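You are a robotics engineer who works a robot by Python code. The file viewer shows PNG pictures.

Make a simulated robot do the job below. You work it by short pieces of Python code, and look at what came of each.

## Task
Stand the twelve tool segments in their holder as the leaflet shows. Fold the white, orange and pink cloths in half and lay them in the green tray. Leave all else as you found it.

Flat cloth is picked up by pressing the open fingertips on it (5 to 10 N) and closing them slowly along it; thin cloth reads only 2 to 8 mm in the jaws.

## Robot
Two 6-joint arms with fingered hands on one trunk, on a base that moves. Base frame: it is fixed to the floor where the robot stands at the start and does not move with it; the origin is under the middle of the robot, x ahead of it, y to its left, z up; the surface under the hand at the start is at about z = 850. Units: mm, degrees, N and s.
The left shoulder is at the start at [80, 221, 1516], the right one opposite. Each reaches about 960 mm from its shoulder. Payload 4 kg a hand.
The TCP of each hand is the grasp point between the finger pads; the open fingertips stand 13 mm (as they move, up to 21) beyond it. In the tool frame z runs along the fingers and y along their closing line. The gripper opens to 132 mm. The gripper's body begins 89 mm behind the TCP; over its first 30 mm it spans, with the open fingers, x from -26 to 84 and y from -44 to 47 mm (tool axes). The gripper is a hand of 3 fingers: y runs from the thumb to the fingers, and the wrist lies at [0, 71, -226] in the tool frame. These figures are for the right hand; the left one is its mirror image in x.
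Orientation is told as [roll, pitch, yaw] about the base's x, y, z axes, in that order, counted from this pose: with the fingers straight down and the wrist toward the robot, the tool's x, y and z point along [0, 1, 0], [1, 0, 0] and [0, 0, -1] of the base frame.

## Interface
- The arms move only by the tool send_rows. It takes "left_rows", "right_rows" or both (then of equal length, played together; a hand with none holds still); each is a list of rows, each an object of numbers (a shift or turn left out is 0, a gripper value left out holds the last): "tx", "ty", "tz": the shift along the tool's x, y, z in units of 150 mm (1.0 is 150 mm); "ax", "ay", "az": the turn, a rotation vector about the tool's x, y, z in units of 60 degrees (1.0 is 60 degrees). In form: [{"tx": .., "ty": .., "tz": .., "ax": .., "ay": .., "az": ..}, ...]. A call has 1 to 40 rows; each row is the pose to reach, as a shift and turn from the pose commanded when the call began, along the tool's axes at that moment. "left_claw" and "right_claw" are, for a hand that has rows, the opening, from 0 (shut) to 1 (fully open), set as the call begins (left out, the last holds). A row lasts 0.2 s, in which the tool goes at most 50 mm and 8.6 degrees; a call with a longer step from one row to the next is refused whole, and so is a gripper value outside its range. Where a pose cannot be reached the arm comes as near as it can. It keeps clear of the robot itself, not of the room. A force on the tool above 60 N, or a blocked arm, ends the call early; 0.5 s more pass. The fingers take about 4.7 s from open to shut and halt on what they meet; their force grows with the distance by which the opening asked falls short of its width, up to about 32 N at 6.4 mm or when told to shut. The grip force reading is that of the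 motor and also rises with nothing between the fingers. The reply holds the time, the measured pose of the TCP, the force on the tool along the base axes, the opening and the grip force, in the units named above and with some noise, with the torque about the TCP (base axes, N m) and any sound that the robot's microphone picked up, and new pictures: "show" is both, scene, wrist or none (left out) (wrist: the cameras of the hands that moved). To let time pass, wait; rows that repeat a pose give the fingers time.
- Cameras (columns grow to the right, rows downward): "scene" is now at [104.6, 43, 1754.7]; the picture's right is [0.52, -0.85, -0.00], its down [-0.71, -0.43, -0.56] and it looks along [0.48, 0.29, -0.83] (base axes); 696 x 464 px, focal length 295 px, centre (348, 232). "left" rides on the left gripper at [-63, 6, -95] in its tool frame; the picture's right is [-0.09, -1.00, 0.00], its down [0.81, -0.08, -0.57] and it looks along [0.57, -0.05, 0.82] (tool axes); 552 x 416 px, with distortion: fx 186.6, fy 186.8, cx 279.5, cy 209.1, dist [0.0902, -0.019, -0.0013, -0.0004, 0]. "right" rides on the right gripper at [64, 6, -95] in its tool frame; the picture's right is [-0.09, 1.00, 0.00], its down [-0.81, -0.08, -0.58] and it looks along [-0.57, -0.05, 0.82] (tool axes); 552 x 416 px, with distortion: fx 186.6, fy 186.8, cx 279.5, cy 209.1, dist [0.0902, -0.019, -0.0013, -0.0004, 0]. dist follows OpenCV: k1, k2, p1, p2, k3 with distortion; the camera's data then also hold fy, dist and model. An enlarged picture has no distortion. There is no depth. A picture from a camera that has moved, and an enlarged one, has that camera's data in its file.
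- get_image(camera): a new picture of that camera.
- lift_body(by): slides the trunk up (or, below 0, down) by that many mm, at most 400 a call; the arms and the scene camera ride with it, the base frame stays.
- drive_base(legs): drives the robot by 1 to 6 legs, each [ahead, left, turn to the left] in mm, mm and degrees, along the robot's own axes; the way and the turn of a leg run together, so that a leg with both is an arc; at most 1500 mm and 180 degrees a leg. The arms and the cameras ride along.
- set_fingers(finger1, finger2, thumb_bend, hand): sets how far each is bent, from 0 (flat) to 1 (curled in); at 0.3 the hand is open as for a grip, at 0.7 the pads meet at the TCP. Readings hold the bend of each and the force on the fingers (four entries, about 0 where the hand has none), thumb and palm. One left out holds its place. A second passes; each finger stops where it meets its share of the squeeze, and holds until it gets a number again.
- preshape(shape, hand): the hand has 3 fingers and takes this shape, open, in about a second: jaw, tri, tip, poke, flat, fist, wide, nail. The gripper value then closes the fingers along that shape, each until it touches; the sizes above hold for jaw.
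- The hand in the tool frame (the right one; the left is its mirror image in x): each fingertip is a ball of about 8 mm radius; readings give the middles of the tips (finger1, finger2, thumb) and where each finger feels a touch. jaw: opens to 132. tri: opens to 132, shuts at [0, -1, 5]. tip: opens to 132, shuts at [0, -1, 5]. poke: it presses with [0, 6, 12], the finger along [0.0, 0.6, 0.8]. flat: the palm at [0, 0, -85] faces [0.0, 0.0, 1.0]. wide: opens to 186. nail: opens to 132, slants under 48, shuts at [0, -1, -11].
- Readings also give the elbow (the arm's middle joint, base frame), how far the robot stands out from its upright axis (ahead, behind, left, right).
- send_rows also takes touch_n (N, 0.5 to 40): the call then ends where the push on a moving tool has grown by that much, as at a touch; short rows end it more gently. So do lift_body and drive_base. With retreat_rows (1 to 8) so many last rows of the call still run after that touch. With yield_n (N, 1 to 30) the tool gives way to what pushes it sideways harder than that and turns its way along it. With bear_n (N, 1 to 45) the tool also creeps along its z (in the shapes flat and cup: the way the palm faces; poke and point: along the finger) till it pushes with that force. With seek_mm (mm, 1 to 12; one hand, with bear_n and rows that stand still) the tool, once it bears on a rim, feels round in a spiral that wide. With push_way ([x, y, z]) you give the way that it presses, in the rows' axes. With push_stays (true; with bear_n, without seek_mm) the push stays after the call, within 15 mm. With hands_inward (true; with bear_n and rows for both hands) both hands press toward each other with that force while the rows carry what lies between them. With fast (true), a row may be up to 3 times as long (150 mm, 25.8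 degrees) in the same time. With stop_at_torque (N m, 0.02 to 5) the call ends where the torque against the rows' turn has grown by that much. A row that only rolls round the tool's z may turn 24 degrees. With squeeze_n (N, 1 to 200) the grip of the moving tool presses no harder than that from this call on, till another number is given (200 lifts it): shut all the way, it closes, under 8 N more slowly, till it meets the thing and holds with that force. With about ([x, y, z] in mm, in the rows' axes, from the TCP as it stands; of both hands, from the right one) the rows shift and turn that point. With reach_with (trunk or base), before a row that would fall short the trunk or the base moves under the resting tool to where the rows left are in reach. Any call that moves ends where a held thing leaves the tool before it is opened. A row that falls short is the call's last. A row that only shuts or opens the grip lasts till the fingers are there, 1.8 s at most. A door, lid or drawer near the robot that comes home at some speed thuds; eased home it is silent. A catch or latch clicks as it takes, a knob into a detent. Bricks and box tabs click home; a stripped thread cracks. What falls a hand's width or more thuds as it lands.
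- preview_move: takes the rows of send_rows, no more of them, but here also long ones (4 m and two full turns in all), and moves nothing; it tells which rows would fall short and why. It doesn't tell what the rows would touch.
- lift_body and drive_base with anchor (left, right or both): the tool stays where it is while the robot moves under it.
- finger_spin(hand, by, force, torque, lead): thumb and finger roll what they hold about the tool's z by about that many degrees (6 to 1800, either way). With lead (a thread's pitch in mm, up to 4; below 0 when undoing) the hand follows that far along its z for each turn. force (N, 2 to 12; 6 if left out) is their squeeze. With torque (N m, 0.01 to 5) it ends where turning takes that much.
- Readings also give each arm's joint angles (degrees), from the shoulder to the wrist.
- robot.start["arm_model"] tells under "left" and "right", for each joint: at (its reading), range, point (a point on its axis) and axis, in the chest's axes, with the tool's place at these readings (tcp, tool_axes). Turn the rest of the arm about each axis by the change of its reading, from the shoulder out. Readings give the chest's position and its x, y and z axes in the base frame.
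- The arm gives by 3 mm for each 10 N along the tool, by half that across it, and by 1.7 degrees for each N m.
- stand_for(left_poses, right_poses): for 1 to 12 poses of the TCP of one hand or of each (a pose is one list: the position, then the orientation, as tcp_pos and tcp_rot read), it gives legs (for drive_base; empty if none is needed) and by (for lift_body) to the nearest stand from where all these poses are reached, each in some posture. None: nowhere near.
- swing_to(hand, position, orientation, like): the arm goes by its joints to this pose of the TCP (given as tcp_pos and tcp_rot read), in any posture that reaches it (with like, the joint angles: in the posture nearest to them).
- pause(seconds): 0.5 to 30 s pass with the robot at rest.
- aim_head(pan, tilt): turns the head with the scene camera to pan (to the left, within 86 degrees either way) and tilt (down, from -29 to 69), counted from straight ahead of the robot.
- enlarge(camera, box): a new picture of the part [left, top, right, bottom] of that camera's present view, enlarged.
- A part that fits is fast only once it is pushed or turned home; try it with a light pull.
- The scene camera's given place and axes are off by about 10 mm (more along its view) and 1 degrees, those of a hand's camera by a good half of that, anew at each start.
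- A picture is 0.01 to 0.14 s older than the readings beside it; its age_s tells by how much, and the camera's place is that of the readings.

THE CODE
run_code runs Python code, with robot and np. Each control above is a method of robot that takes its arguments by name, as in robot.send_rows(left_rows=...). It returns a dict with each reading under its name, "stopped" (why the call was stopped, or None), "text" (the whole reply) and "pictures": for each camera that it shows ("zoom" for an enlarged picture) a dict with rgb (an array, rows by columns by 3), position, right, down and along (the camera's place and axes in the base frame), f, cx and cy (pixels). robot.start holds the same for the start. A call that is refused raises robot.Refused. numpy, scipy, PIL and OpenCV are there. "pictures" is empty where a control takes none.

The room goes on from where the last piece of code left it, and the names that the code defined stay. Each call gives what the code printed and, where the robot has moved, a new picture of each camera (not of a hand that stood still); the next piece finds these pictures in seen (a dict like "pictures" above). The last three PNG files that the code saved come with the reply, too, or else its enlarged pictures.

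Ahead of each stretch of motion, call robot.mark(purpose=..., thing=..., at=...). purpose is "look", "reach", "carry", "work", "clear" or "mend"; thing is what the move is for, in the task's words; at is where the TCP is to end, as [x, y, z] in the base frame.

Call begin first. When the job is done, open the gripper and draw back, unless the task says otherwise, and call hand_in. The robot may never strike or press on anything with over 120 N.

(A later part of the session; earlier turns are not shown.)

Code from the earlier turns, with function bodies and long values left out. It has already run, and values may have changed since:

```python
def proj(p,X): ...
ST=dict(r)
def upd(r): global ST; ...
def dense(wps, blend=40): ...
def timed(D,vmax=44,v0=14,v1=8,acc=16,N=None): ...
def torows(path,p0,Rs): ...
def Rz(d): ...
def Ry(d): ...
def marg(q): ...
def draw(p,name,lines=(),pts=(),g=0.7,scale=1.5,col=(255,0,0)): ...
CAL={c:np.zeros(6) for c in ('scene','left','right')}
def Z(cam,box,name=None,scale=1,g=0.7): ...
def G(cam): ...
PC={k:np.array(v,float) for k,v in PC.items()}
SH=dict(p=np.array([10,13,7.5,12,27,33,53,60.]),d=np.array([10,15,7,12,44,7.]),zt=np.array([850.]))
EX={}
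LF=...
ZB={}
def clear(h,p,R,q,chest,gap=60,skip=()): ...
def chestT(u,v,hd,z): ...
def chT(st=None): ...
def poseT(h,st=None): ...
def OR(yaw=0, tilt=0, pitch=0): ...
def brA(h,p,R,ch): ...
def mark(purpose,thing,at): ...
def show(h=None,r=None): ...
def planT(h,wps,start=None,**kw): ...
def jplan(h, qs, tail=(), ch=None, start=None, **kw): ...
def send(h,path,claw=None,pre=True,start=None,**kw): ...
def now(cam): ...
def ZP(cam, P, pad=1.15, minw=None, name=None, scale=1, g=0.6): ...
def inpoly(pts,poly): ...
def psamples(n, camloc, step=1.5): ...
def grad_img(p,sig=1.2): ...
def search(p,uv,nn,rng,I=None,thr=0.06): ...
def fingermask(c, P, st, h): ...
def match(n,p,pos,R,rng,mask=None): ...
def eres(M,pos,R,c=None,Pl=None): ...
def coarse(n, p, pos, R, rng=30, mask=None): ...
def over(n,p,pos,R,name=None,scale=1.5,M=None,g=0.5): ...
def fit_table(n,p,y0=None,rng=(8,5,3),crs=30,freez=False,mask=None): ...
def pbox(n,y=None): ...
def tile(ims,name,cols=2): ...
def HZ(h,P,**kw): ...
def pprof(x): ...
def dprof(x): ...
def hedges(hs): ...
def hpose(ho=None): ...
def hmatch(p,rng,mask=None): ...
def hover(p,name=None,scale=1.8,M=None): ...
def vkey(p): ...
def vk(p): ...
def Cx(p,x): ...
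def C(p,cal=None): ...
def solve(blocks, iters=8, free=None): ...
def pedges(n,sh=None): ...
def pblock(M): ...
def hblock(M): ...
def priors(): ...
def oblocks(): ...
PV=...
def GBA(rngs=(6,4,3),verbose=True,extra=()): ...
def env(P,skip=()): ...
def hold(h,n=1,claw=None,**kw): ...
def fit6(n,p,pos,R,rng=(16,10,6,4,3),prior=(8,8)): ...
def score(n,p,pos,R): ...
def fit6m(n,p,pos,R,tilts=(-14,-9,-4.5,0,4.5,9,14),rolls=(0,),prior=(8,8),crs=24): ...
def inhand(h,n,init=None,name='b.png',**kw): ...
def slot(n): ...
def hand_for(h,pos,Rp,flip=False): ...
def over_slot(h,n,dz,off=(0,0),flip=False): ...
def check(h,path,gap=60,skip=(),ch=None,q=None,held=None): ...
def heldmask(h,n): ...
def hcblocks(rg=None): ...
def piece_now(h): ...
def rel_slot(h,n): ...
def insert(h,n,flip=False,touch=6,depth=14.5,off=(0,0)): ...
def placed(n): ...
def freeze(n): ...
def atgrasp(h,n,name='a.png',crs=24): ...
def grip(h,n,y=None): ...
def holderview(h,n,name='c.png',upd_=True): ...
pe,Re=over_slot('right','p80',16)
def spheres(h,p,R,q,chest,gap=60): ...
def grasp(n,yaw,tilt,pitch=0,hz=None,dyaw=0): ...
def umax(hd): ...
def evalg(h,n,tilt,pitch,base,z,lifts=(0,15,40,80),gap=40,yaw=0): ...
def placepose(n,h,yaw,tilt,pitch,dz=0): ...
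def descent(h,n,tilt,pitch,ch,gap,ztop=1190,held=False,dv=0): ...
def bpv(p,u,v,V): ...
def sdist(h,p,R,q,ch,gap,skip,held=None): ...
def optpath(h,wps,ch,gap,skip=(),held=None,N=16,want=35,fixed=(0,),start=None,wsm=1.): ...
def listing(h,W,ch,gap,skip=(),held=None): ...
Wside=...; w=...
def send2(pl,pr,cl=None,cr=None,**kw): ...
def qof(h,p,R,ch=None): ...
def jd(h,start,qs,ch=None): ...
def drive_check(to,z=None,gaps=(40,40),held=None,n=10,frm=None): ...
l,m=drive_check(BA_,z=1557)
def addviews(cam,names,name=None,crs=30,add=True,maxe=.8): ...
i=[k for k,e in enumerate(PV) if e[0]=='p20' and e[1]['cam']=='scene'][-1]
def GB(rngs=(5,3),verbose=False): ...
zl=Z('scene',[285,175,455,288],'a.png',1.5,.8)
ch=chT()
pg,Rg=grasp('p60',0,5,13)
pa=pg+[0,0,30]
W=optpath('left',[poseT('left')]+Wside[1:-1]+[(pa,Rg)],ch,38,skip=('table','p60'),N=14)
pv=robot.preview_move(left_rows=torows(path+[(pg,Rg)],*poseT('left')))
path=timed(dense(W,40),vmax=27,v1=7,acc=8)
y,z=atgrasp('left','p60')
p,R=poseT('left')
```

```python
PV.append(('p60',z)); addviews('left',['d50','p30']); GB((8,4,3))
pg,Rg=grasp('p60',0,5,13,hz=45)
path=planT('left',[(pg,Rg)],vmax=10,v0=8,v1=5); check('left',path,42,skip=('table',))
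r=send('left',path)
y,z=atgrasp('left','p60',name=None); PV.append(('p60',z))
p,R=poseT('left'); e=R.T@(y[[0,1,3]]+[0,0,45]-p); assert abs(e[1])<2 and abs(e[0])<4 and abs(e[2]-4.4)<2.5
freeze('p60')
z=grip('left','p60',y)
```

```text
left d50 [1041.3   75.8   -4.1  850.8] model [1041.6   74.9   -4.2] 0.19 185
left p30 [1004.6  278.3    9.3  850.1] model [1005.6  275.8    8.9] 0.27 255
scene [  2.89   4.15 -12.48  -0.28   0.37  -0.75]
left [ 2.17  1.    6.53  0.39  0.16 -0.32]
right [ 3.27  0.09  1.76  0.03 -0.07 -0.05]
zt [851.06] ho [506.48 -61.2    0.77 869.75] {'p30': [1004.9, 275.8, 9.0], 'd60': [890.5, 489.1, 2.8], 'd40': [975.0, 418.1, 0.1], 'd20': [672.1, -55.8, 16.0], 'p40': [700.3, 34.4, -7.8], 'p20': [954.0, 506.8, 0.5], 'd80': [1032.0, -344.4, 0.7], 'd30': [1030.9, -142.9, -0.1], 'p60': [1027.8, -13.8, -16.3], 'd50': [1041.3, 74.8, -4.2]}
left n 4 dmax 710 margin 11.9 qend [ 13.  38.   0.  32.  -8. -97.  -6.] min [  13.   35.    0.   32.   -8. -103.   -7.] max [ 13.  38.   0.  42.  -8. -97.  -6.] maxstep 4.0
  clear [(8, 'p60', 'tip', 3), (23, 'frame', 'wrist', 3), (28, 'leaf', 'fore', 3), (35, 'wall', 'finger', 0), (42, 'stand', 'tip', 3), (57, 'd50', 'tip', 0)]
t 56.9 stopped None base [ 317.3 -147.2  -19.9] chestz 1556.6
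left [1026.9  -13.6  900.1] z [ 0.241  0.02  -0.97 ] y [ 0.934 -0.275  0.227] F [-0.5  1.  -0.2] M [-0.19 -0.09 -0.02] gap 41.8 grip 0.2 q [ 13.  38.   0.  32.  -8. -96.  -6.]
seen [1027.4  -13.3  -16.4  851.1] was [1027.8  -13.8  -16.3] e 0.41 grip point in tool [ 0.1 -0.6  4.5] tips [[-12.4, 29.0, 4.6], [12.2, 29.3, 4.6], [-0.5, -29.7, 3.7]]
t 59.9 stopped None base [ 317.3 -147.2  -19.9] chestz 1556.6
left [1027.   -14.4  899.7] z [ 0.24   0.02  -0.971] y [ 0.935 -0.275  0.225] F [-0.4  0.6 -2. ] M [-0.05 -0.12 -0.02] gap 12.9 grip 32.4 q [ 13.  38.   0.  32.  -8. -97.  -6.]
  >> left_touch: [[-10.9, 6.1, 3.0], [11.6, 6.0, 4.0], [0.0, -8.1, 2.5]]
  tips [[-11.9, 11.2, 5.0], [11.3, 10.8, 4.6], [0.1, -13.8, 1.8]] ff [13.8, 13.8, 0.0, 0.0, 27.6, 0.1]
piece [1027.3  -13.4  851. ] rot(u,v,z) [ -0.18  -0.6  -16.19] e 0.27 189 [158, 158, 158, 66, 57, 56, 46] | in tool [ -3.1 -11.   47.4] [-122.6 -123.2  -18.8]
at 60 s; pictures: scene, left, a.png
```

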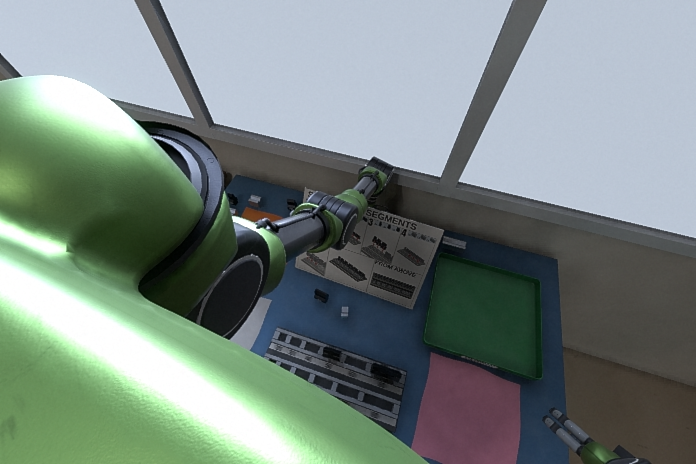

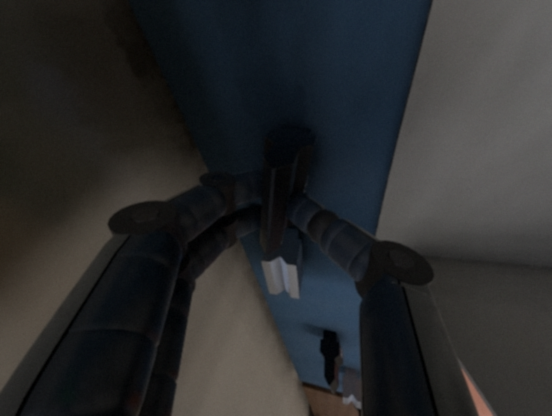

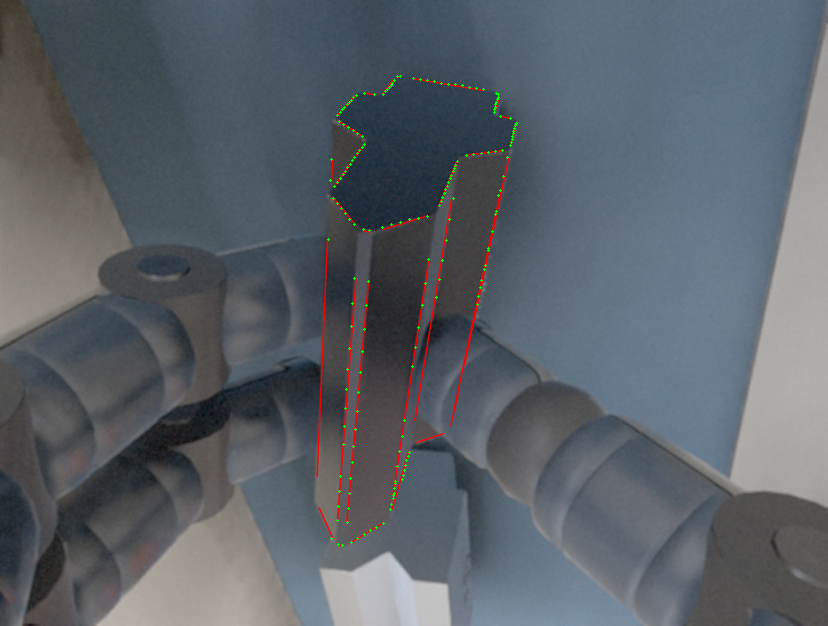

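```python
def picks(h,n,ch,tilts=(0,),pitches=(6,10,13,16),yaw=0):
    o=[]
    for t in tilts:
      for pt_ in pitches:
        pg,Rg=grasp(n,yaw,t,pt_); ms=[];dm=0
        for dz in(0,60):
            q,d=brA(h,pg+[0,0,dz],Rg,ch); ms.append(marg(q)); dm=max(dm,d)
            q,d=brA(h,*placepose(n,h,yaw,t,pt_-4,dz),ch); ms.append(marg(q)); dm=max(dm,d)
        o.append((round(min(min(ms),(714-dm))),t,pt_,np.round(ms).astype(int).tolist(),round(dm)))
    return max(o)
res_=[]
for hd in(-5,-15,-25):
 for du in(0,-30,-60):
  for v in(100,150,200,240):
   for z in(1520,1557,1585):
    u=umax(hd)-5+du; ch=chestT(u,v,hd,z)
    a=[picks('left',n,ch,pitches=(13,16)) for n in('p30','p20','p40','d60','d40')]
    q,d=brA('left',*placepose('p60','left',0,5,8),ch); q2,_=brA('left',*placepose('p60','left',0,5,8,70),ch)
    m60=round(min(marg(q),marg(q2),714-d))
    res_.append((min([x[0] for x in a[:3]]+[m60]),hd,round(u),v,z,m60,[x[0] for x in a],[x[4] for x in a]))
for x in sorted(res_,key=lambda x:-x[0])[:14]: print(x)
```

```text
(4, -15, 331, 150, 1585, 14, [7, 5, 4, 3, 7], [707, 685, 594, 659, 694])
(4, -25, 307, 150, 1585, 13, [7, 6, 4, 3, 7], [699, 687, 578, 649, 692])
(4, -25, 307, 200, 1585, 17, [8, 4, 6, 2, 6], [704, 675, 604, 676, 687])
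(3, -15, 331, 100, 1585, 11, [7, 8, 3, 5, 8], [704, 699, 570, 660, 701])
(2, -25, 307, 100, 1585, 10, [6, 9, 2, 6, 9], [698, 703, 555, 664, 701])
(1, -5, 355, 100, 1585, 12, [1, 8, 3, 4, 8], [713, 701, 584, 661, 706])
(1, -5, 355, 150, 1557, 12, [5, 1, 1, -2, 2], [700, 671, 589, 656, 682])
(1, -15, 331, 200, 1585, 1, [1, 4, 7, 1, 6], [713, 675, 621, 696, 690])
(1, -25, 277, 200, 1557, 12, [4, 1, 1, -2, 4], [710, 679, 595, 658, 691])
(0, -15, 331, 150, 1557, 10, [3, 0, 0, -2, 2], [689, 667, 573, 640, 676])
(-1, -5, 355, 100, 1557, 8, [4, 3, -1, -1, 4], [696, 684, 563, 642, 688])
(-1, -5, 355, 200, 1557, 0, [6, -1, 4, -3, 2], [708, 662, 619, 694, 680])
(-1, -15, 331, 200, 1557, 15, [5, -1, 2, -3, 1], [696, 657, 601, 678, 672])
(-1, -15, 301, 150, 1557, 9, [1, 3, -1, -1, 5], [713, 690, 586, 648, 699])
at 60 s; pictures: none, as the robot has not moved
```

```python
p0,Rc=poseT('left'); ch=chT()
for dz,dp,du in((35,0,0),(40,2,0),(40,3,3),(45,4,4)):
    p,R=p0+[du,0,dz],Ry(-dp)@Rc; q,d=brA('left',p,R,ch); o=[]
    for dv in(0,50,90,130,170,290):
        s_=np.array([0,dv,25]); o.append(clear('left',p+s_,R,q,(ch[0]+s_,ch[1]),14,('table',))[0])
    print(dz,dp,round(marg(q)),o)
path=planT('left',[(p0+[0,0,15],Rc,8),(p0+[0,0,38],Ry(-1)@Rc)],vmax=12,v0=6,v1=6); check('left',path,14,held='p60')
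mark('carry','punch 60',placepose('p60','left',0,5,13)[0])
r=send('left',path)
r=upd(robot.lift_body(by=25)); show('left')
z=inhand('left','p60',tilts=(-9,-6,-3,0,3,6))
BB_=(319,160,-20); l,m=drive_check(BB_,gaps=(14,50),held=('left','p60'),n=30)
```

```text
35 0 9 [(22, 'frame', 'finger'), (22, 'frame', 'finger'), (22, 'frame', 'finger'), (22, 'frame', 'finger'), (22, 'frame', 'finger'), (22, 'frame', 'finger')]
40 2 8 [(18, 'frame', 'finger'), (18, 'frame', 'finger'), (18, 'frame', 'finger'), (18, 'frame', 'finger'), (18, 'frame', 'finger'), (18, 'frame', 'finger')]
40 3 9 [(16, 'frame', 'finger'), (16, 'frame', 'finger'), (16, 'frame', 'finger'), (16, 'frame', 'finger'), (16, 'frame', 'finger'), (16, 'frame', 'finger')]
45 4 9 [(13, 'frame', 'finger'), (13, 'frame', 'finger'), (13, 'frame', 'finger'), (13, 'frame', 'finger'), (13, 'frame', 'finger'), (13, 'frame', 'finger')]
left n 4 dmax 704 margin 8.4 qend [  13.   33.    0.   49.   -9. -107.   -8.] min [  13.   33.    0.   37.   -9. -107.   -8.] max [  13.   37.    0.   49.   -8. -100.   -7.] maxstep 4.0
  clear [(9, 'table*', 'held', 0), (25, 'frame', 'flange', 0), (30, 'leaf', 'fore', 0), (32, 'd50*', 'held', 0), (36, 'wall', 'finger', 0), (41, 'table', 'tip', 0), (45, 'stand*', 'held', 0)]
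t 61.9 stopped None base [ 317.3 -147.2  -19.9] chestz 1556.6
left [1027.2  -14.7  939.2] z [ 0.251  0.024 -0.968] y [ 0.932 -0.276  0.235] F [-0.4  0.6 -6.1] M [-0.11 -0.09 -0.06] gap 12.9 grip 31.8 q [  13.   33.    0.   48.   -9. -107.   -8.]
  >> left_touch: [[-10.8, 6.2, 3.0], [11.9, 6.2, 3.5], [-0.3, -7.8, 2.9]]
t 63.1 stopped None base [ 317.3 -147.2  -19.9] chestz 1581.7
left [1027.7  -14.8  963.4] z [ 0.251  0.024 -0.968] y [ 0.932 -0.276  0.235] F [-0.7  1.2 -7. ] M [-0.18 -0.15 -0.06] gap 12.9 grip 32.0 q [  13.   33.    0.   48.   -9. -107.   -8.]
  >> left_touch: [[-10.4, 5.4, 3.0], [11.8, 6.8, 3.7], [-0.6, -8.3, 2.8]]
piece [1028.5  -13.7  914.5] rot(u,v,z) [  0.09  -1.36 -16.04] e 0.18 189 [174, 174, 174, 174, 174, 174] | in tool [ -3.3 -11.   47.5] [-122.8 -123.1  -18.7]
drive [-103.  289.   -0.] [(2, 'held', 'p30', np.float64(1.0)), (17, 'left', 'frame', 'finger', np.float64(0.8)), (22, 'held', 'd50', np.float64(0.1)), (25, 'left', 'leaf', 'body', np.float64(0.5)), (25, 'left', 'stand', 'finger', np.float64(0.3))]
at 63 s; pictures: scene, right, left, b.png
```

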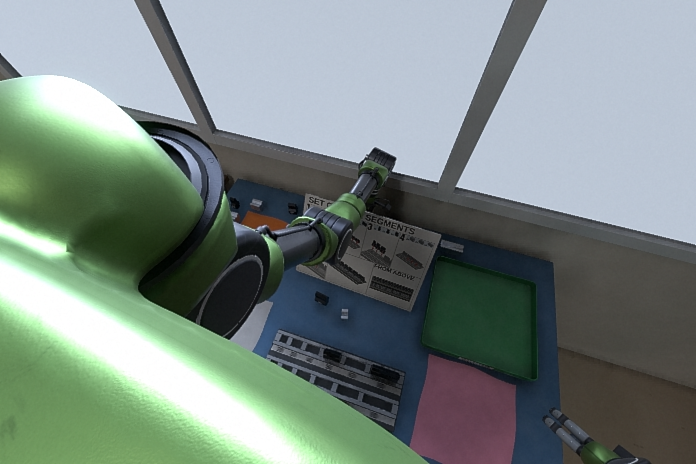

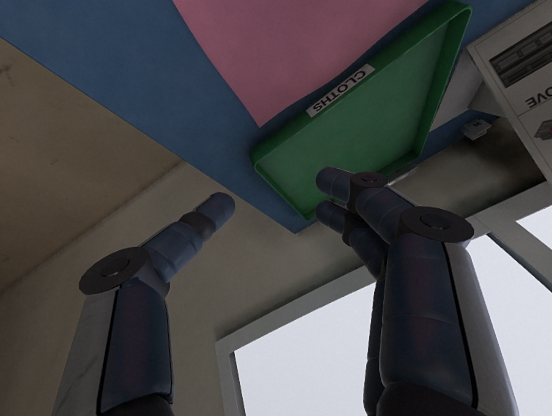

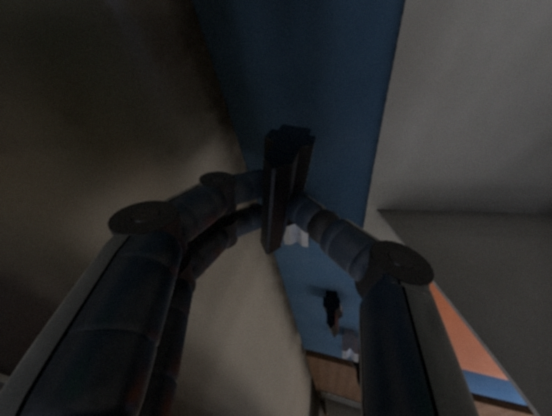

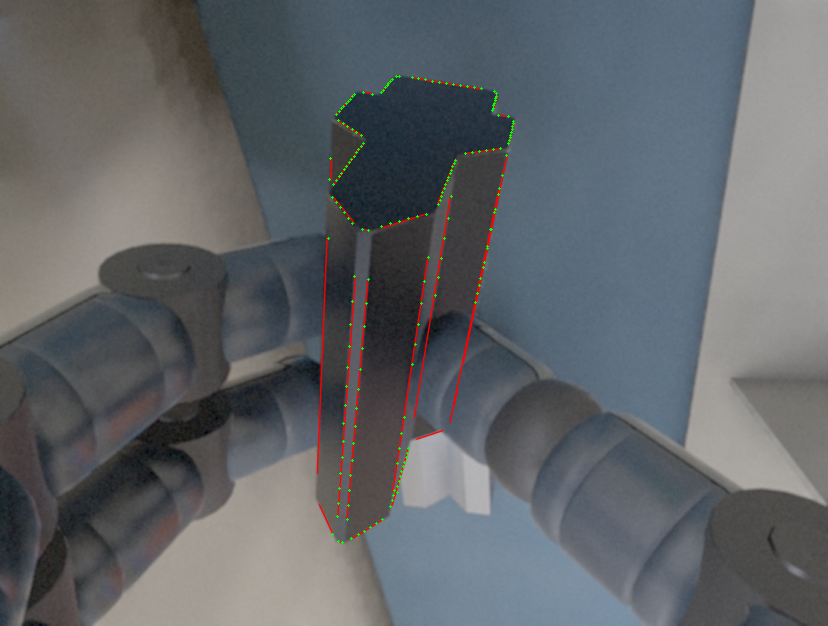

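```python
BB_=(314,98,-19.9); l,m=drive_check(BB_,gaps=(14,50),held=('left','p60'),n=30); assert m>=12
r=upd(robot.drive_base(legs=[l])); show()
z=inhand('left','p60',tilts=(-3,0,3),name=None)
ch=chT(); p0,Rc=poseT('left'); pe,Re=over_slot('left','p60',16)
w=[(p0,Rc),(np.array([1000,275,1000.]),OR(-25,0,24)),(np.array([900,310,1010.]),OR(-28,0,30)),(np.array([700,250,1010.]),OR(-28,0,30)),(np.array([590,0,1005.]),OR(-10,0,25)),(pe+[0,0,60],Ry(-5)@Re)]
W=optpath('left',w,ch,14,held='p60',N=20,want=38); listing('left',W,ch,14,held='p60')
path=timed(dense(W+[(pe+[0,0,25],Re),(pe,Re)],30),vmax=40,v0=8,v1=6,acc=6); check('left',path,14,held='p60')
```

```text
drive [-87. 229.   0.] [(11, 'held', 'p30', np.float64(1.0)), (18, 'left', 'frame', 'finger', np.float64(0.0)), (22, 'held', 'd50', np.float64(0.1)), (22, 'left', 'leaf', 'body', np.float64(0.7)), (24, 'left', 'stand', 'finger', np.float64(0.3))]
Traceback (most recent call last):
  File "code55", line 2, in <module>
    BB_=(314,98,-19.9); l,m=drive_check(BB_,gaps=(14,50),held=('left','p60'),n=30); assert m>=12
                                                                                           ^^^^^
AssertionError
at 63 s; pictures: none, as the robot has not moved
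```

```python
BB_=(316,78,-19.9); l,m=drive_check(BB_,gaps=(14,50),held=('left','p60'),n=30)
for z_ in(1582,1560,1540):
    ch=chestT(*BB_,z_); print(z_,[(n,picks('left',n,ch,tilts=(0,10),pitches=(13,16,19))) for n in('p30','p20','p40')])
assert m>=16
r=upd(robot.drive_base(legs=[l])); show()
z=inhand('left','p60',tilts=(-3,0,3),name=None)
ch=chT(); p0,Rc=poseT('left'); pe,Re=over_slot('left','p60',16)
w=[(p0,Rc),(np.array([1000,275,1000.]),OR(-25,0,24)),(np.array([900,310,1010.]),OR(-28,0,30)),(np.array([700,250,1010.]),OR(-28,0,30)),(np.array([590,0,1005.]),OR(-10,0,25)),(pe+[0,0,60],Ry(-5)@Re)]
W=optpath('left',w,ch,14,held='p60',N=20,want=38); listing('left',W,ch,14,held='p60')
path=timed(dense(W+[(pe+[0,0,25],Re),(pe,Re)],30),vmax=40,v0=8,v1=6,acc=6); check('left',path,14,held='p60')
```

```text
drive [-78. 211.   0.] [(18, 'left', 'frame', 'finger', np.float64(0.0)), (22, 'held', 'd50', np.float64(0.2)), (23, 'held', 'p30', np.float64(1.0)), (23, 'left', 'leaf', 'body', np.float64(0.7)), (24, 'left', 'stand', 'finger', np.float64(0.3))]
1582 [('p30', (8, 0, 19, [21, 22, 8, 14], 692)), ('p20', (11, 0, 19, [25, 23, 11, 14], 699)), ('p40', (4, 0, 19, [14, 22, 4, 13], 546))]
1560 [('p30', (4, 0, 19, [16, 19, 4, 10], 678)), ('p20', (7, 0, 19, [19, 20, 7, 11], 685)), ('p40', (0, 0, 19, [10, 19, 0, 10], 528))]
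1540 [('p30', (0, 10, 19, [11, 9, 0, 0], 673)), ('p20', (4, 0, 19, [15, 17, 4, 8], 673)), ('p40', (-3, 0, 19, [7, 16, -3, 7], 512))]
t 65.7 stopped None base [317.9  74.4 -20.2] chestz 1581.7
left [1025.4  208.7  963.7] z [ 0.251  0.024 -0.968] y [ 0.932 -0.276  0.235] F [-0.4  0.6 -6.3] M [-0.12 -0.11 -0.05] gap 12.6 grip 31.7 q [  13.   33.    0.   48.   -9. -107.   -8.]
right [ 541.5 -382.2 1056.6] z [ 0.483  0.145 -0.863] y [0.335 0.881 0.335] F [-0.1 -0.   0.3] M [ 0.04 -0.02 -0.03] gap 50.0 grip 0.1 q [  35.  -22.    0.  128.   -8.  -78. -112.]
  >> left_touch: [[-12.7, 5.1, 4.2], [12.2, 6.6, 3.1], [0.4, -8.7, 4.3]]
piece [1027.1  209.8  914.7] rot(u,v,z) [  0.35  -2.74 -16.07] e 0.25 173 [155, 155, 155] | in tool [ -3.  -10.3  47.9] [-123.3 -123.7  -16.8]
[1025.  209.  964.] [  5. -14. -16.] d 685 m 8 [(20, 'frame', 'finger'), (39, 'wall', 'finger')] 24
[1017.  238.  982.] [  5. -23. -19.] d 634 m 9 [(28, 'frame', 'finger'), (30, 'leaf', 'cam')] 25
[1004.  261.  995.] [  5. -30. -20.] d 597 m 11 [(29, 'leaf', 'cam'), (48, 'frame', 'finger')] 34
[ 986.  274. 1005.] [  4. -35. -21.] d 567 m 13 [(41, 'leaf', 'cam'), (71, 'frame', 'finger')] 45
[ 964.  281. 1013.] [  3. -38. -21.] d 540 m 14 [(55, 'leaf', 'cam'), (89, 'p30', 'tip')] 55
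[ 939.  280. 1020.] [  2. -40. -20.] d 515 m 14 [(68, 'leaf', 'cam'), (106, 'p30', 'tip')] 68
[ 913.  275. 1024.] [  1. -41. -19.] d 492 m 14 [(82, 'leaf', 'cam'), (126, 'p30', 'tip')] 84
[ 885.  265. 1027.] [ -0. -42. -17.] d 470 m 14 [(80, 'leaf', 'finger'), (146, 'p30', 'tip')] 70
[ 857.  250. 1028.] [ -1. -41. -15.] d 449 m 13 [(66, 'leaf', 'tip'), (146, 'stand', 'tip')] 49
[ 829.  231. 1028.] [ -3. -41. -13.] d 431 m 13 [(56, 'leaf', 'tip'), (131, 'stand', 'tip')] 29
[ 802.  208. 1027.] [ -4. -40. -11.] d 417 m 13 [(57, 'leaf', 'tip'), (117, 'stand', 'tip')] 29
[ 775.  182. 1025.] [ -5. -39.  -9.] d 406 m 14 [(70, 'leaf', 'tip'), (107, 'stand', 'tip')] 43
[ 749.  153. 1022.] [ -6. -37.  -7.] d 400 m 14 [(86, 'leaf', 'tip'), (104, 'stand', 'tip')] 56
[ 723.  122. 1018.] [ -6. -35.  -5.] d 398 m 14 [(105, 'leaf', 'tip'), (108, 'p40', 'tip')] 76
[ 697.   89. 1015.] [ -6. -34.  -3.] d 402 m 14 [(88, 'p40', 'tip'), (124, 'leaf', 'tip')] 60
[ 672.   54. 1010.] [ -6. -31.  -2.] d 411 m 14 [(85, 'p40', 'tip'), (136, 'p50', 'finger')] 51
[ 647.   18. 1006.] [ -5. -29.  -0.] d 426 m 13 [(91, 'p40', 'tip'), (107, 'p50', 'finger')] 51
[ 622.  -18. 1002.] [ -4. -26.   0.] d 446 m 12 [(85, 'p50', 'finger'), (100, 'p40', 'tip')] 63
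[597. -56. 999.] [ -2. -23.   1.] d 471 m 11 [(68, 'p50', 'tip'), (108, 'd20', 'tip')] 53
[572. -94. 996.] [  1. -20.   1.] d 503 m 9 [(59, 'p50', 'tip'), (101, 'p80', 'tip')] 31
[ 547. -134.  995.] [  5. -16.   1.] d 543 m 8 [(73, 'p80', 'tip'), (74, 'p50', 'tip')] 31
left n 25 dmax 675 margin 7.8 qend [-56.   6.   0.  83.  27. -99.  80.] min [ -58.  -26.    0.   53.   -9. -107.  -26.] max [ 27.  31.   0. 125.  28. -99.  85.] maxstep 12.0
  clear [(16, 'holder*', 'held', 24), (18, 'p50*', 'held', 22), (18, 'p80*', 'held', 22), (19, 'frame', 'finger', 0), (19, 'p30*', 'held', 1), (24, 'leaf*', 'held', 9), (26, 'leaf', 'cam', 3)]
at 66 s; pictures: scene, right, left, 230_zoom.png
```

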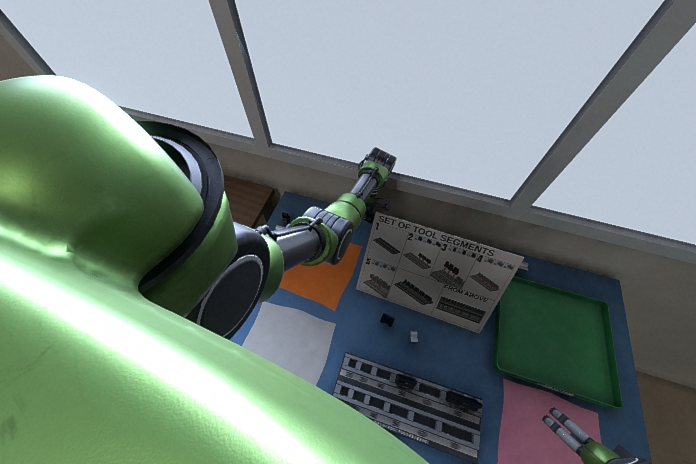

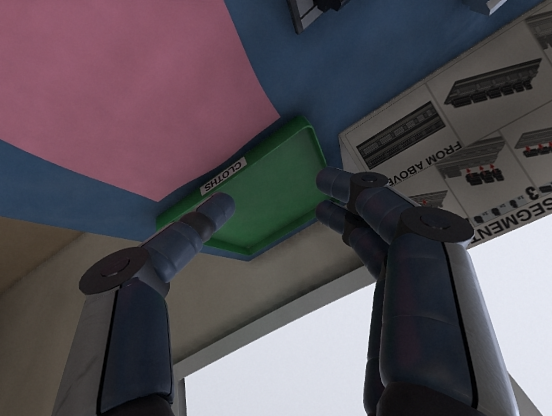

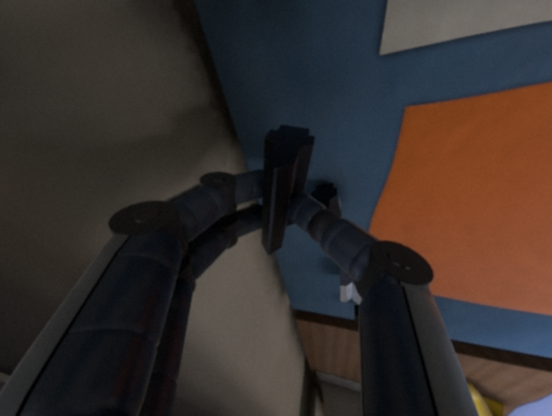

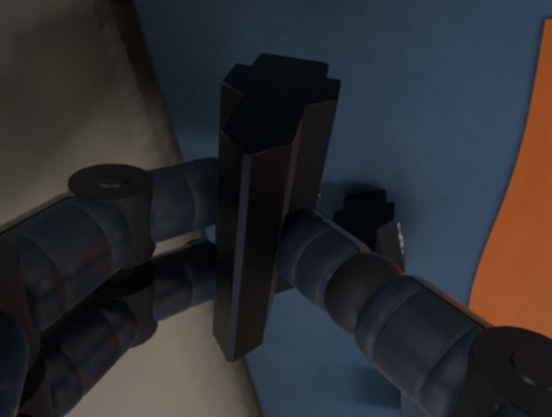

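```python
w=W[:5]+[(np.array([880,290,1022.]),OR(-20,0,38)),(np.array([760,230,1025.]),OR(-14,0,38)),(np.array([640,30,1020.]),OR(-5,0,30)),(pe+[0,0,80],Ry(-9)@Re)]
W2=optpath('left',w,ch,14,held='p60',N=20,want=52)
W2=W[:3]+[x for x in W2[3:]]
path=timed(dense(W2+[(pe+[0,0,35],Ry(-2)@Re),(pe,Re)],30),vmax=40,v0=8,v1=5,acc=5); check('left',path,14,held='p60')
print([ (p.round().astype(int).tolist(),int(sdist('left',p,R,qof('left',p,R),ch,14,(),'p60').min())) for p,R in path])
```

```text
left n 29 dmax 675 margin 7.2 qend [-56.   6.   0.  83.  27. -99.  80.] min [ -60.  -34.    0.   53.   -9. -108.  -46.] max [ 45.  31.   0. 130.  27. -87.  87.] maxstep 17.0
  clear [(16, 'holder*', 'held', 28), (18, 'p50*', 'held', 25), (18, 'p80*', 'held', 25), (19, 'frame', 'finger', 0), (19, 'p30*', 'held', 1), (26, 'leaf', 'cam', 3), (31, 'p80', 'tip', 28)]
[([1024, 214, 967], 19), ([1021, 222, 972], 20), ([1018, 233, 979], 25), ([1011, 247, 987], 25), ([1002, 263, 998], 31), ([991, 276, 1012], 51), ([980, 291, 1028], 70), ([967, 304, 1043], 86), ([936, 309, 1059], 108), ([900, 297, 1068], 90), ([867, 275, 1070], 65), ([837, 248, 1068], 49), ([809, 220, 1065], 51), ([782, 190, 1060], 54), ([757, 160, 1055], 63), ([733, 129, 1050], 81), ([709, 97, 1044], 97), ([685, 66, 1039], 80), ([662, 34, 1033], 72), ([639, 1, 1028], 76), ([617, -31, 1024], 87), ([594, -64, 1020], 70), ([573, -95, 1017], 54), ([555, -122, 1015], 48), ([547, -133, 995], 34), ([547, -134, 972], 22), ([547, -134, 955], 22), ([547, -134, 942], 22), ([547, -134, 935], 19)]
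at 66 s; pictures: none, as the robot has not moved
```

```python
W3=[(p+np.exp(-.5*((i-10)/3.)**2)*np.array([-18,20,0])+[0,0,max(0,i-14)*2.5],Ry(-max(0,i-14)*.5)@R) for i,(p,R) in enumerate(W)]
path=timed(dense(W3+[(pe+[0,0,35],Ry(-2)@Re),(pe,Re)],30),vmax=40,v0=8,v1=5,acc=5); check('left',path,14,held='p60')
r=send('left',path)
z=inhand('left','p60',tilts=(-9,-6,-3,0,3)); rel_slot('left','p60'); d,zh3=holderview('left','p60')
```

```text
left n 27 dmax 675 margin 7.3 qend [-56.   6.   0.  83.  27. -99.  80.] min [ -59.  -29.    0.   53.   -9. -108.  -27.] max [ 29.  31.   0. 127.  27. -99.  87.] maxstep 13.0
  clear [(16, 'holder*', 'held', 26), (18, 'p30*', 'held', 1), (18, 'p50*', 'held', 23), (18, 'p80*', 'held', 23), (19, 'frame', 'finger', 0), (26, 'leaf', 'cam', 3), (31, 'p80', 'tip', 26)]
t 71.9 stopped None base [317.9  74.4 -20.2] chestz 1581.7
left [ 546.4 -133.7  934.7] z [ 0.191  0.084 -0.978] y [0.981 0.009 0.193] F [-0.1  0.5 -5.1] M [-0.11 -0.02 -0.02] gap 12.9 grip 31.8 q [-56.   6.   0.  83.  27. -99.  80.]
  >> left_touch: [[-11.9, 5.0, 2.9], [12.3, 4.8, 3.1], [-0.4, -9.1, 4.8]]
piece [ 547.3 -132.7  885.5] rot(u,v,z) [-0.35 -2.79  0.31] e 0.27 183 [148, 147, 121, 121, 63] | in tool [-3.  -8.6 48.3] [-124.7 -125.8  -14.6]
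  vs slot [ 1.21 -0.03 15.77] rot [-0.37 -2.79 -0.45]
holder seen: slot shift [-0.34  1.18 -0.68] yaw -0.15 e 0.47 81
at 72 s; pictures: scene, left, b.png, c.png
```

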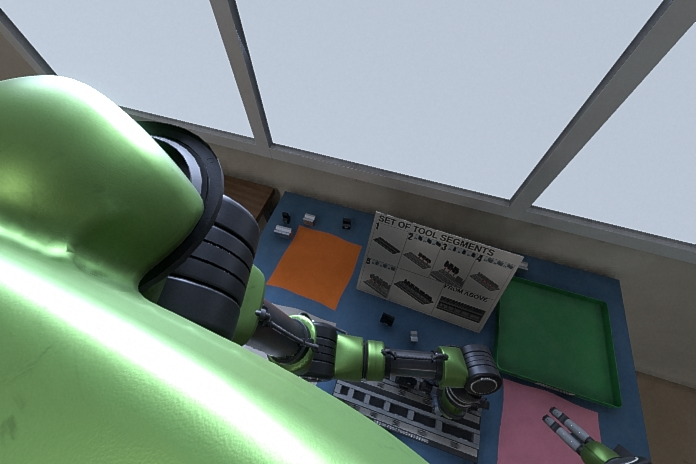

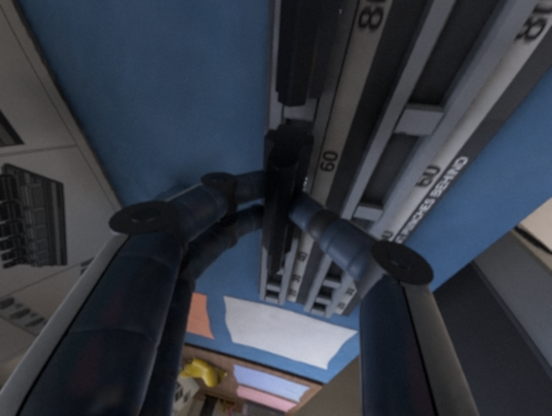

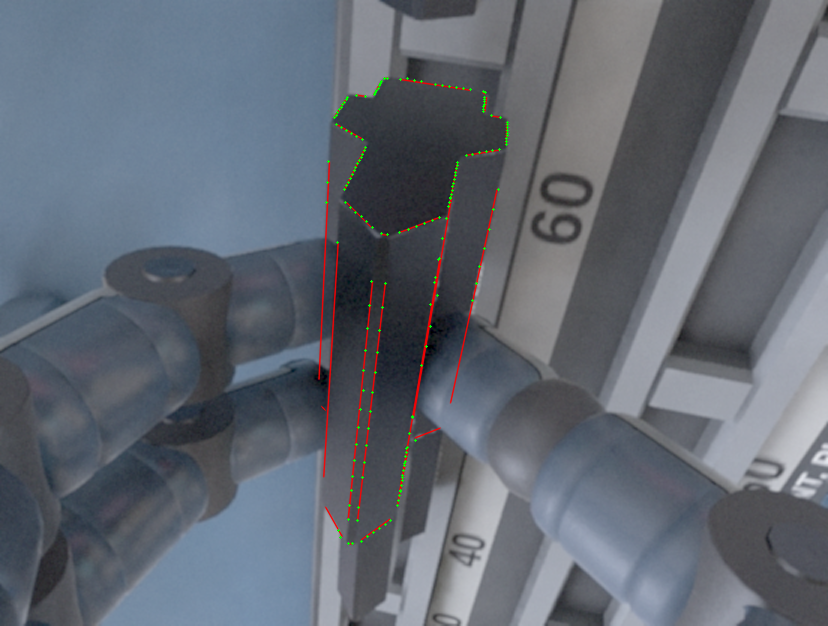

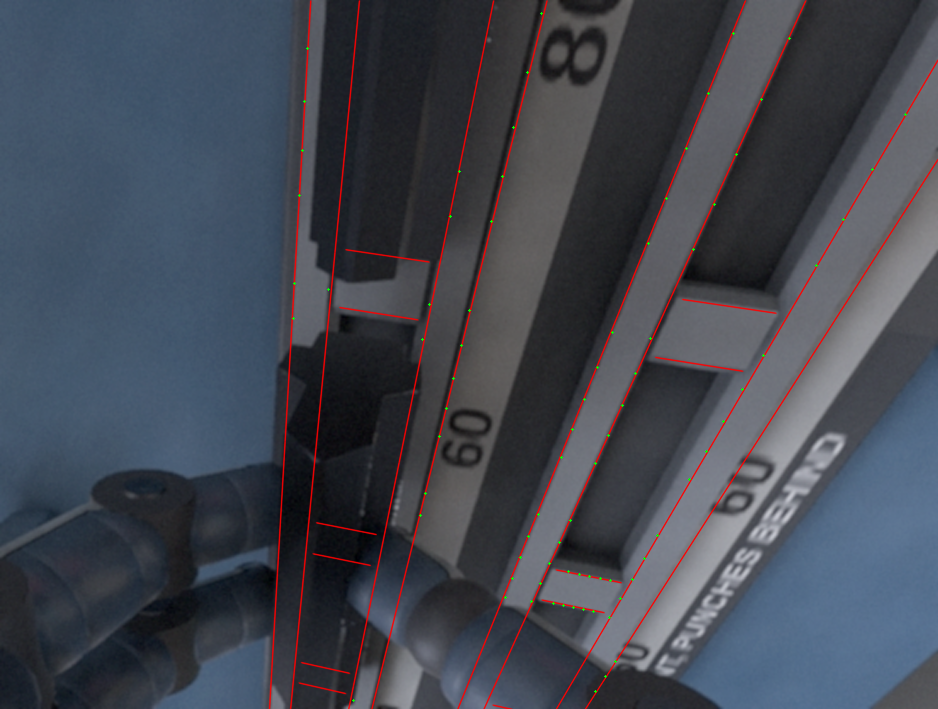

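```python
r=insert('left','p60',off=(-.6,1.3),touch=7)
z=inhand('left','p60',tilts=(-3,0,3)); rel_slot('left','p60')
```

```text
left n 8 dmax 613 margin 15.6 qend [-54.   8.   0.  76.  29. -96.  77.] min [-55.   6.   0.  76.  28. -99.  77.] max [-54.   8.   0.  82.  30. -96.  80.] maxstep 1.0
  clear [(-10, 'holder*', 'held', 6), (4, 'table*', 'held', 7), (17, 'p50*', 'held', 0), (18, 'p80*', 'held', 0), (29, 'p50', 'tip', 2), (29, 'p80', 'finger', 7), (38, 'table', 'tip', 7)]
t 74.5 stopped stopped in row 8 (left hand): the force on the tool changed by as much as was asked; the commanded pose now lies on the row's line, as far along as the tool got base [317.9  74.4 -20.2] chestz 1581.7
left [ 546.7 -132.   907.8] z [ 0.141  0.089 -0.986] y [0.99  0.016 0.143] F [ 0.5  0.6 -3. ] M [-0.07 -0.03 -0.02] gap 12.9 grip 32.1 q [-54.   7.   0.  76.  30. -96.  77.]
  >> left_touch: [[-10.8, 4.2, 3.2], [12.1, 5.1, 3.0], [0.8, -8.8, 4.3]]
  vs slot [ -1.     1.86 -11.1 ] rot [-0.07  0.11  0.  ]
piece [ 545.6 -131.4  859.5] rot(u,v,z) [-0.13 -0.93  0.73] e 0.31 162 [131, 131, 131] | in tool [-3.5 -8.  47.5] [-125.3 -126.4  -13.6]
  vs slot [ -0.45   1.33 -10.23] rot [-0.13 -0.93 -0.03]
at 74 s; pictures: scene, left, b.png
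```

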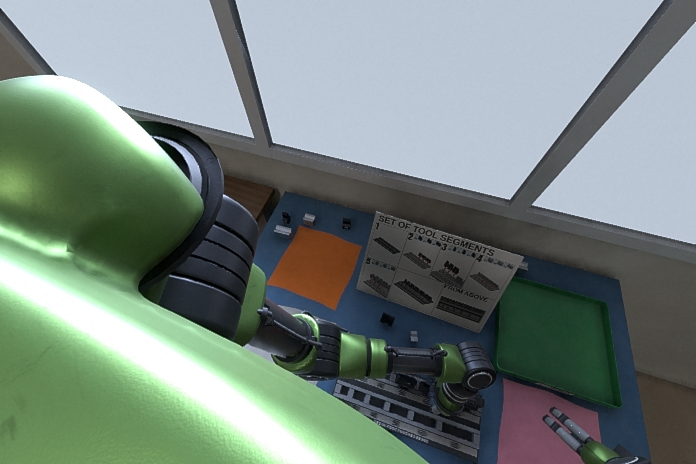

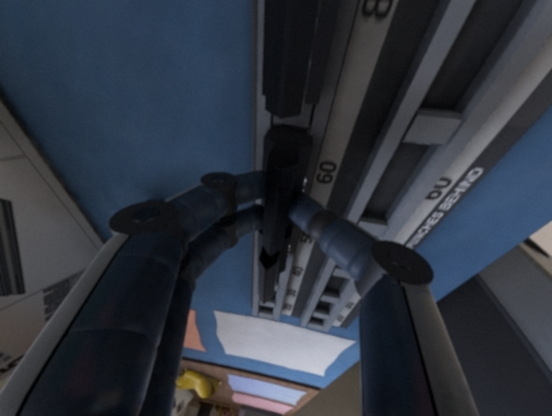

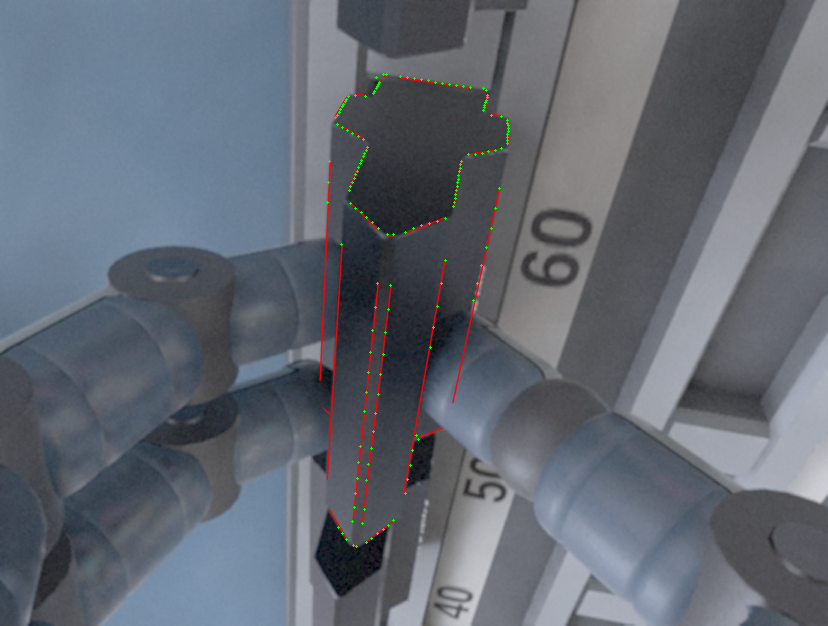

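```python
placed('p60'); ch=chT()
def opts(h,n,ch,tilts,pitches,yaw=0,gap=40):
    for t in tilts:
        for pt_ in pitches:
            pg,Rg=grasp(n,yaw,t,pt_); a=[brA(h,pg+[0,0,dz],Rg,ch) for dz in(0,30)]
            b=[brA(h,*placepose(n,h,yaw,t,pt_*.5,dz),ch) for dz in(0,40)]
            print(n,t,pt_,'pick m',[round(marg(q)) for q,d in a],'d',round(a[0][1]),clear(h,pg,Rg,a[0][0],ch,gap,(n,'table'))[:2],'place m',[round(marg(q)) for q,d in b],round(b[0][1]),clear(h,*placepose(n,h,yaw,t,pt_*.5),b[0][0],ch,gap,(n,'table','holder'))[:1])
opts('left','p40',ch,(0,-12,-22),(8,14))
opts('left','p30',ch,(0,-12),(8,13)); opts('left','p20',ch,(0,-12,10),(8,13))
```

```text
p40 0 8 pick m [4, -1] d 570 [(50, 'leaf', 'tip'), (52, 'stand', 'tip')] place m [14, 9] 526 [(25, 'p50', 'tip')]
p40 0 14 pick m [9, 4] d 555 [(52, 'leaf', 'tip'), (55, 'stand', 'tip')] place m [16, 11] 521 [(25, 'p50', 'tip')]
p40 -12 8 pick m [6, 2] d 560 [(49, 'leaf', 'tip'), (50, 'stand', 'tip')] place m [21, 16] 509 [(25, 'p50', 'tip')]
p40 -12 14 pick m [12, 7] d 545 [(50, 'leaf', 'tip'), (53, 'stand', 'tip')] place m [24, 18] 504 [(25, 'p50', 'tip')]
p40 -22 8 pick m [8, 3] d 563 [(47, 'leaf', 'tip'), (49, 'stand', 'tip')] place m [26, 21] 506 [(26, 'p50', 'tip')]
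p40 -22 14 pick m [13, 9] d 548 [(49, 'leaf', 'tip'), (51, 'stand', 'tip')] place m [29, 24] 501 [(25, 'p50', 'tip')]
p30 0 8 pick m [10, 13] d 730 [(19, 'frame', 'wrist'), (37, 'wall', 'wrist')] place m [13, 7] 503 [(72, 'p50', 'cam')]
p30 0 13 pick m [21, 12] d 712 [(37, 'frame', 'wrist'), (57, 'wall', 'finger')] place m [15, 9] 498 [(72, 'p50', 'cam')]
p30 -12 8 pick m [10, 14] d 731 [(20, 'frame', 'wrist'), (41, 'wall', 'wrist')] place m [18, 13] 491 [(74, 'p50', 'tip')]
p30 -12 13 pick m [22, 13] d 713 [(39, 'frame', 'wrist'), (59, 'wall', 'finger')] place m [21, 16] 486 [(74, 'p50', 'tip')]
p20 0 8 pick m [10, 19] d 735 [(10, 'd60', 'finger'), (49, 'd40', 'tip')] place m [11, 5] 488 [(91, 'p50', 'cam')]
p20 0 13 pick m [19, 16] d 719 [(8, 'd60', 'finger'), (50, 'd40', 'tip')] place m [14, 8] 483 [(91, 'p50', 'cam')]
p20 -12 8 pick m [10, 10] d 756 [(10, 'd60', 'finger'), (50, 'd40', 'tip')] place m [15, 10] 479 [(112, 'p40', 'finger')]
p20 -12 13 pick m [10, 10] d 741 [(8, 'd60', 'finger'), (50, 'd40', 'tip')] place m [18, 13] 475 [(115, 'p40', 'finger')]
p20 10 8 pick m [10, 16] d 725 [(9, 'd60', 'finger'), (49, 'd40', 'finger')] place m [6, 1] 505 [(70, 'p50', 'cam')]
p20 10 13 pick m [24, 16] d 709 [(8, 'd60', 'finger'), (50, 'd40', 'tip')] place m [8, 3] 500 [(70, 'p50', 'cam')]
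at 74 s; pictures: none, as the robot has not moved
```

```python
def minmarg(h,path): return min(marg(qof(h,p,R)) for p,R in path)
p0,Rc=poseT('left'); pg,Rg=grasp('p40',0,-14,13,hz=44.5)
w=[(p0+[0,0,45],Ry(-3)@Rc,25),(pg+[-25,-15,62],Ry(-12)@Rg,35),(pg+[0,0,22],Ry(-2)@Rg,15),(pg,Rg)]
path=[(p0,Rc)]+planT('left',w,v0=10,v1=6,acc=10); check('left',path,38,skip=('table',)); assert minmarg('left',path)>4
mark('reach','punch 40',pg)
r=send('left',path,claw=0.29)
y,z=atgrasp('left','p40')
```

```text
left n 11 dmax 610 margin 10.6 qend [ -13.  -10.    0.   93.   22. -104.   20.] min [ -55.  -17.    0.   77.   18. -104.   20.] max [-13.   7.   0. 109.  30. -96.  80.] maxstep 13.0
  clear [(6, 'p40', 'tip', 10), (7, 'p60', 'tip', 0), (21, 'holder', 'tip', 0), (21, 'p50', 'tip', 3), (35, 'p80', 'tip', 0), (50, 'leaf', 'tip', 10), (52, 'stand', 'tip', 10)]
t 78.7 stopped None base [317.9  74.4 -20.2] chestz 1581.8
left [700.2  36.4 900. ] z [ 0.183 -0.268 -0.946] y [ 0.965 -0.136  0.225] F [-0.4  0.2 -0.5] M [-0.08 -0.05  0.  ] gap 37.7 grip 0.1 q [ -13.  -10.    0.   93.   22. -104.   20.]
seen [700.   35.2  -7.7 851. ] was [700.3  34.4  -7.8] e 0.51 grip point in tool [-0.1 -1.   4.5] tips [[-12.4, 27.5, 5.5], [12.2, 26.2, 5.9], [0.1, -27.7, 3.8]]
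at 79 s; pictures: scene, left, a.png
```

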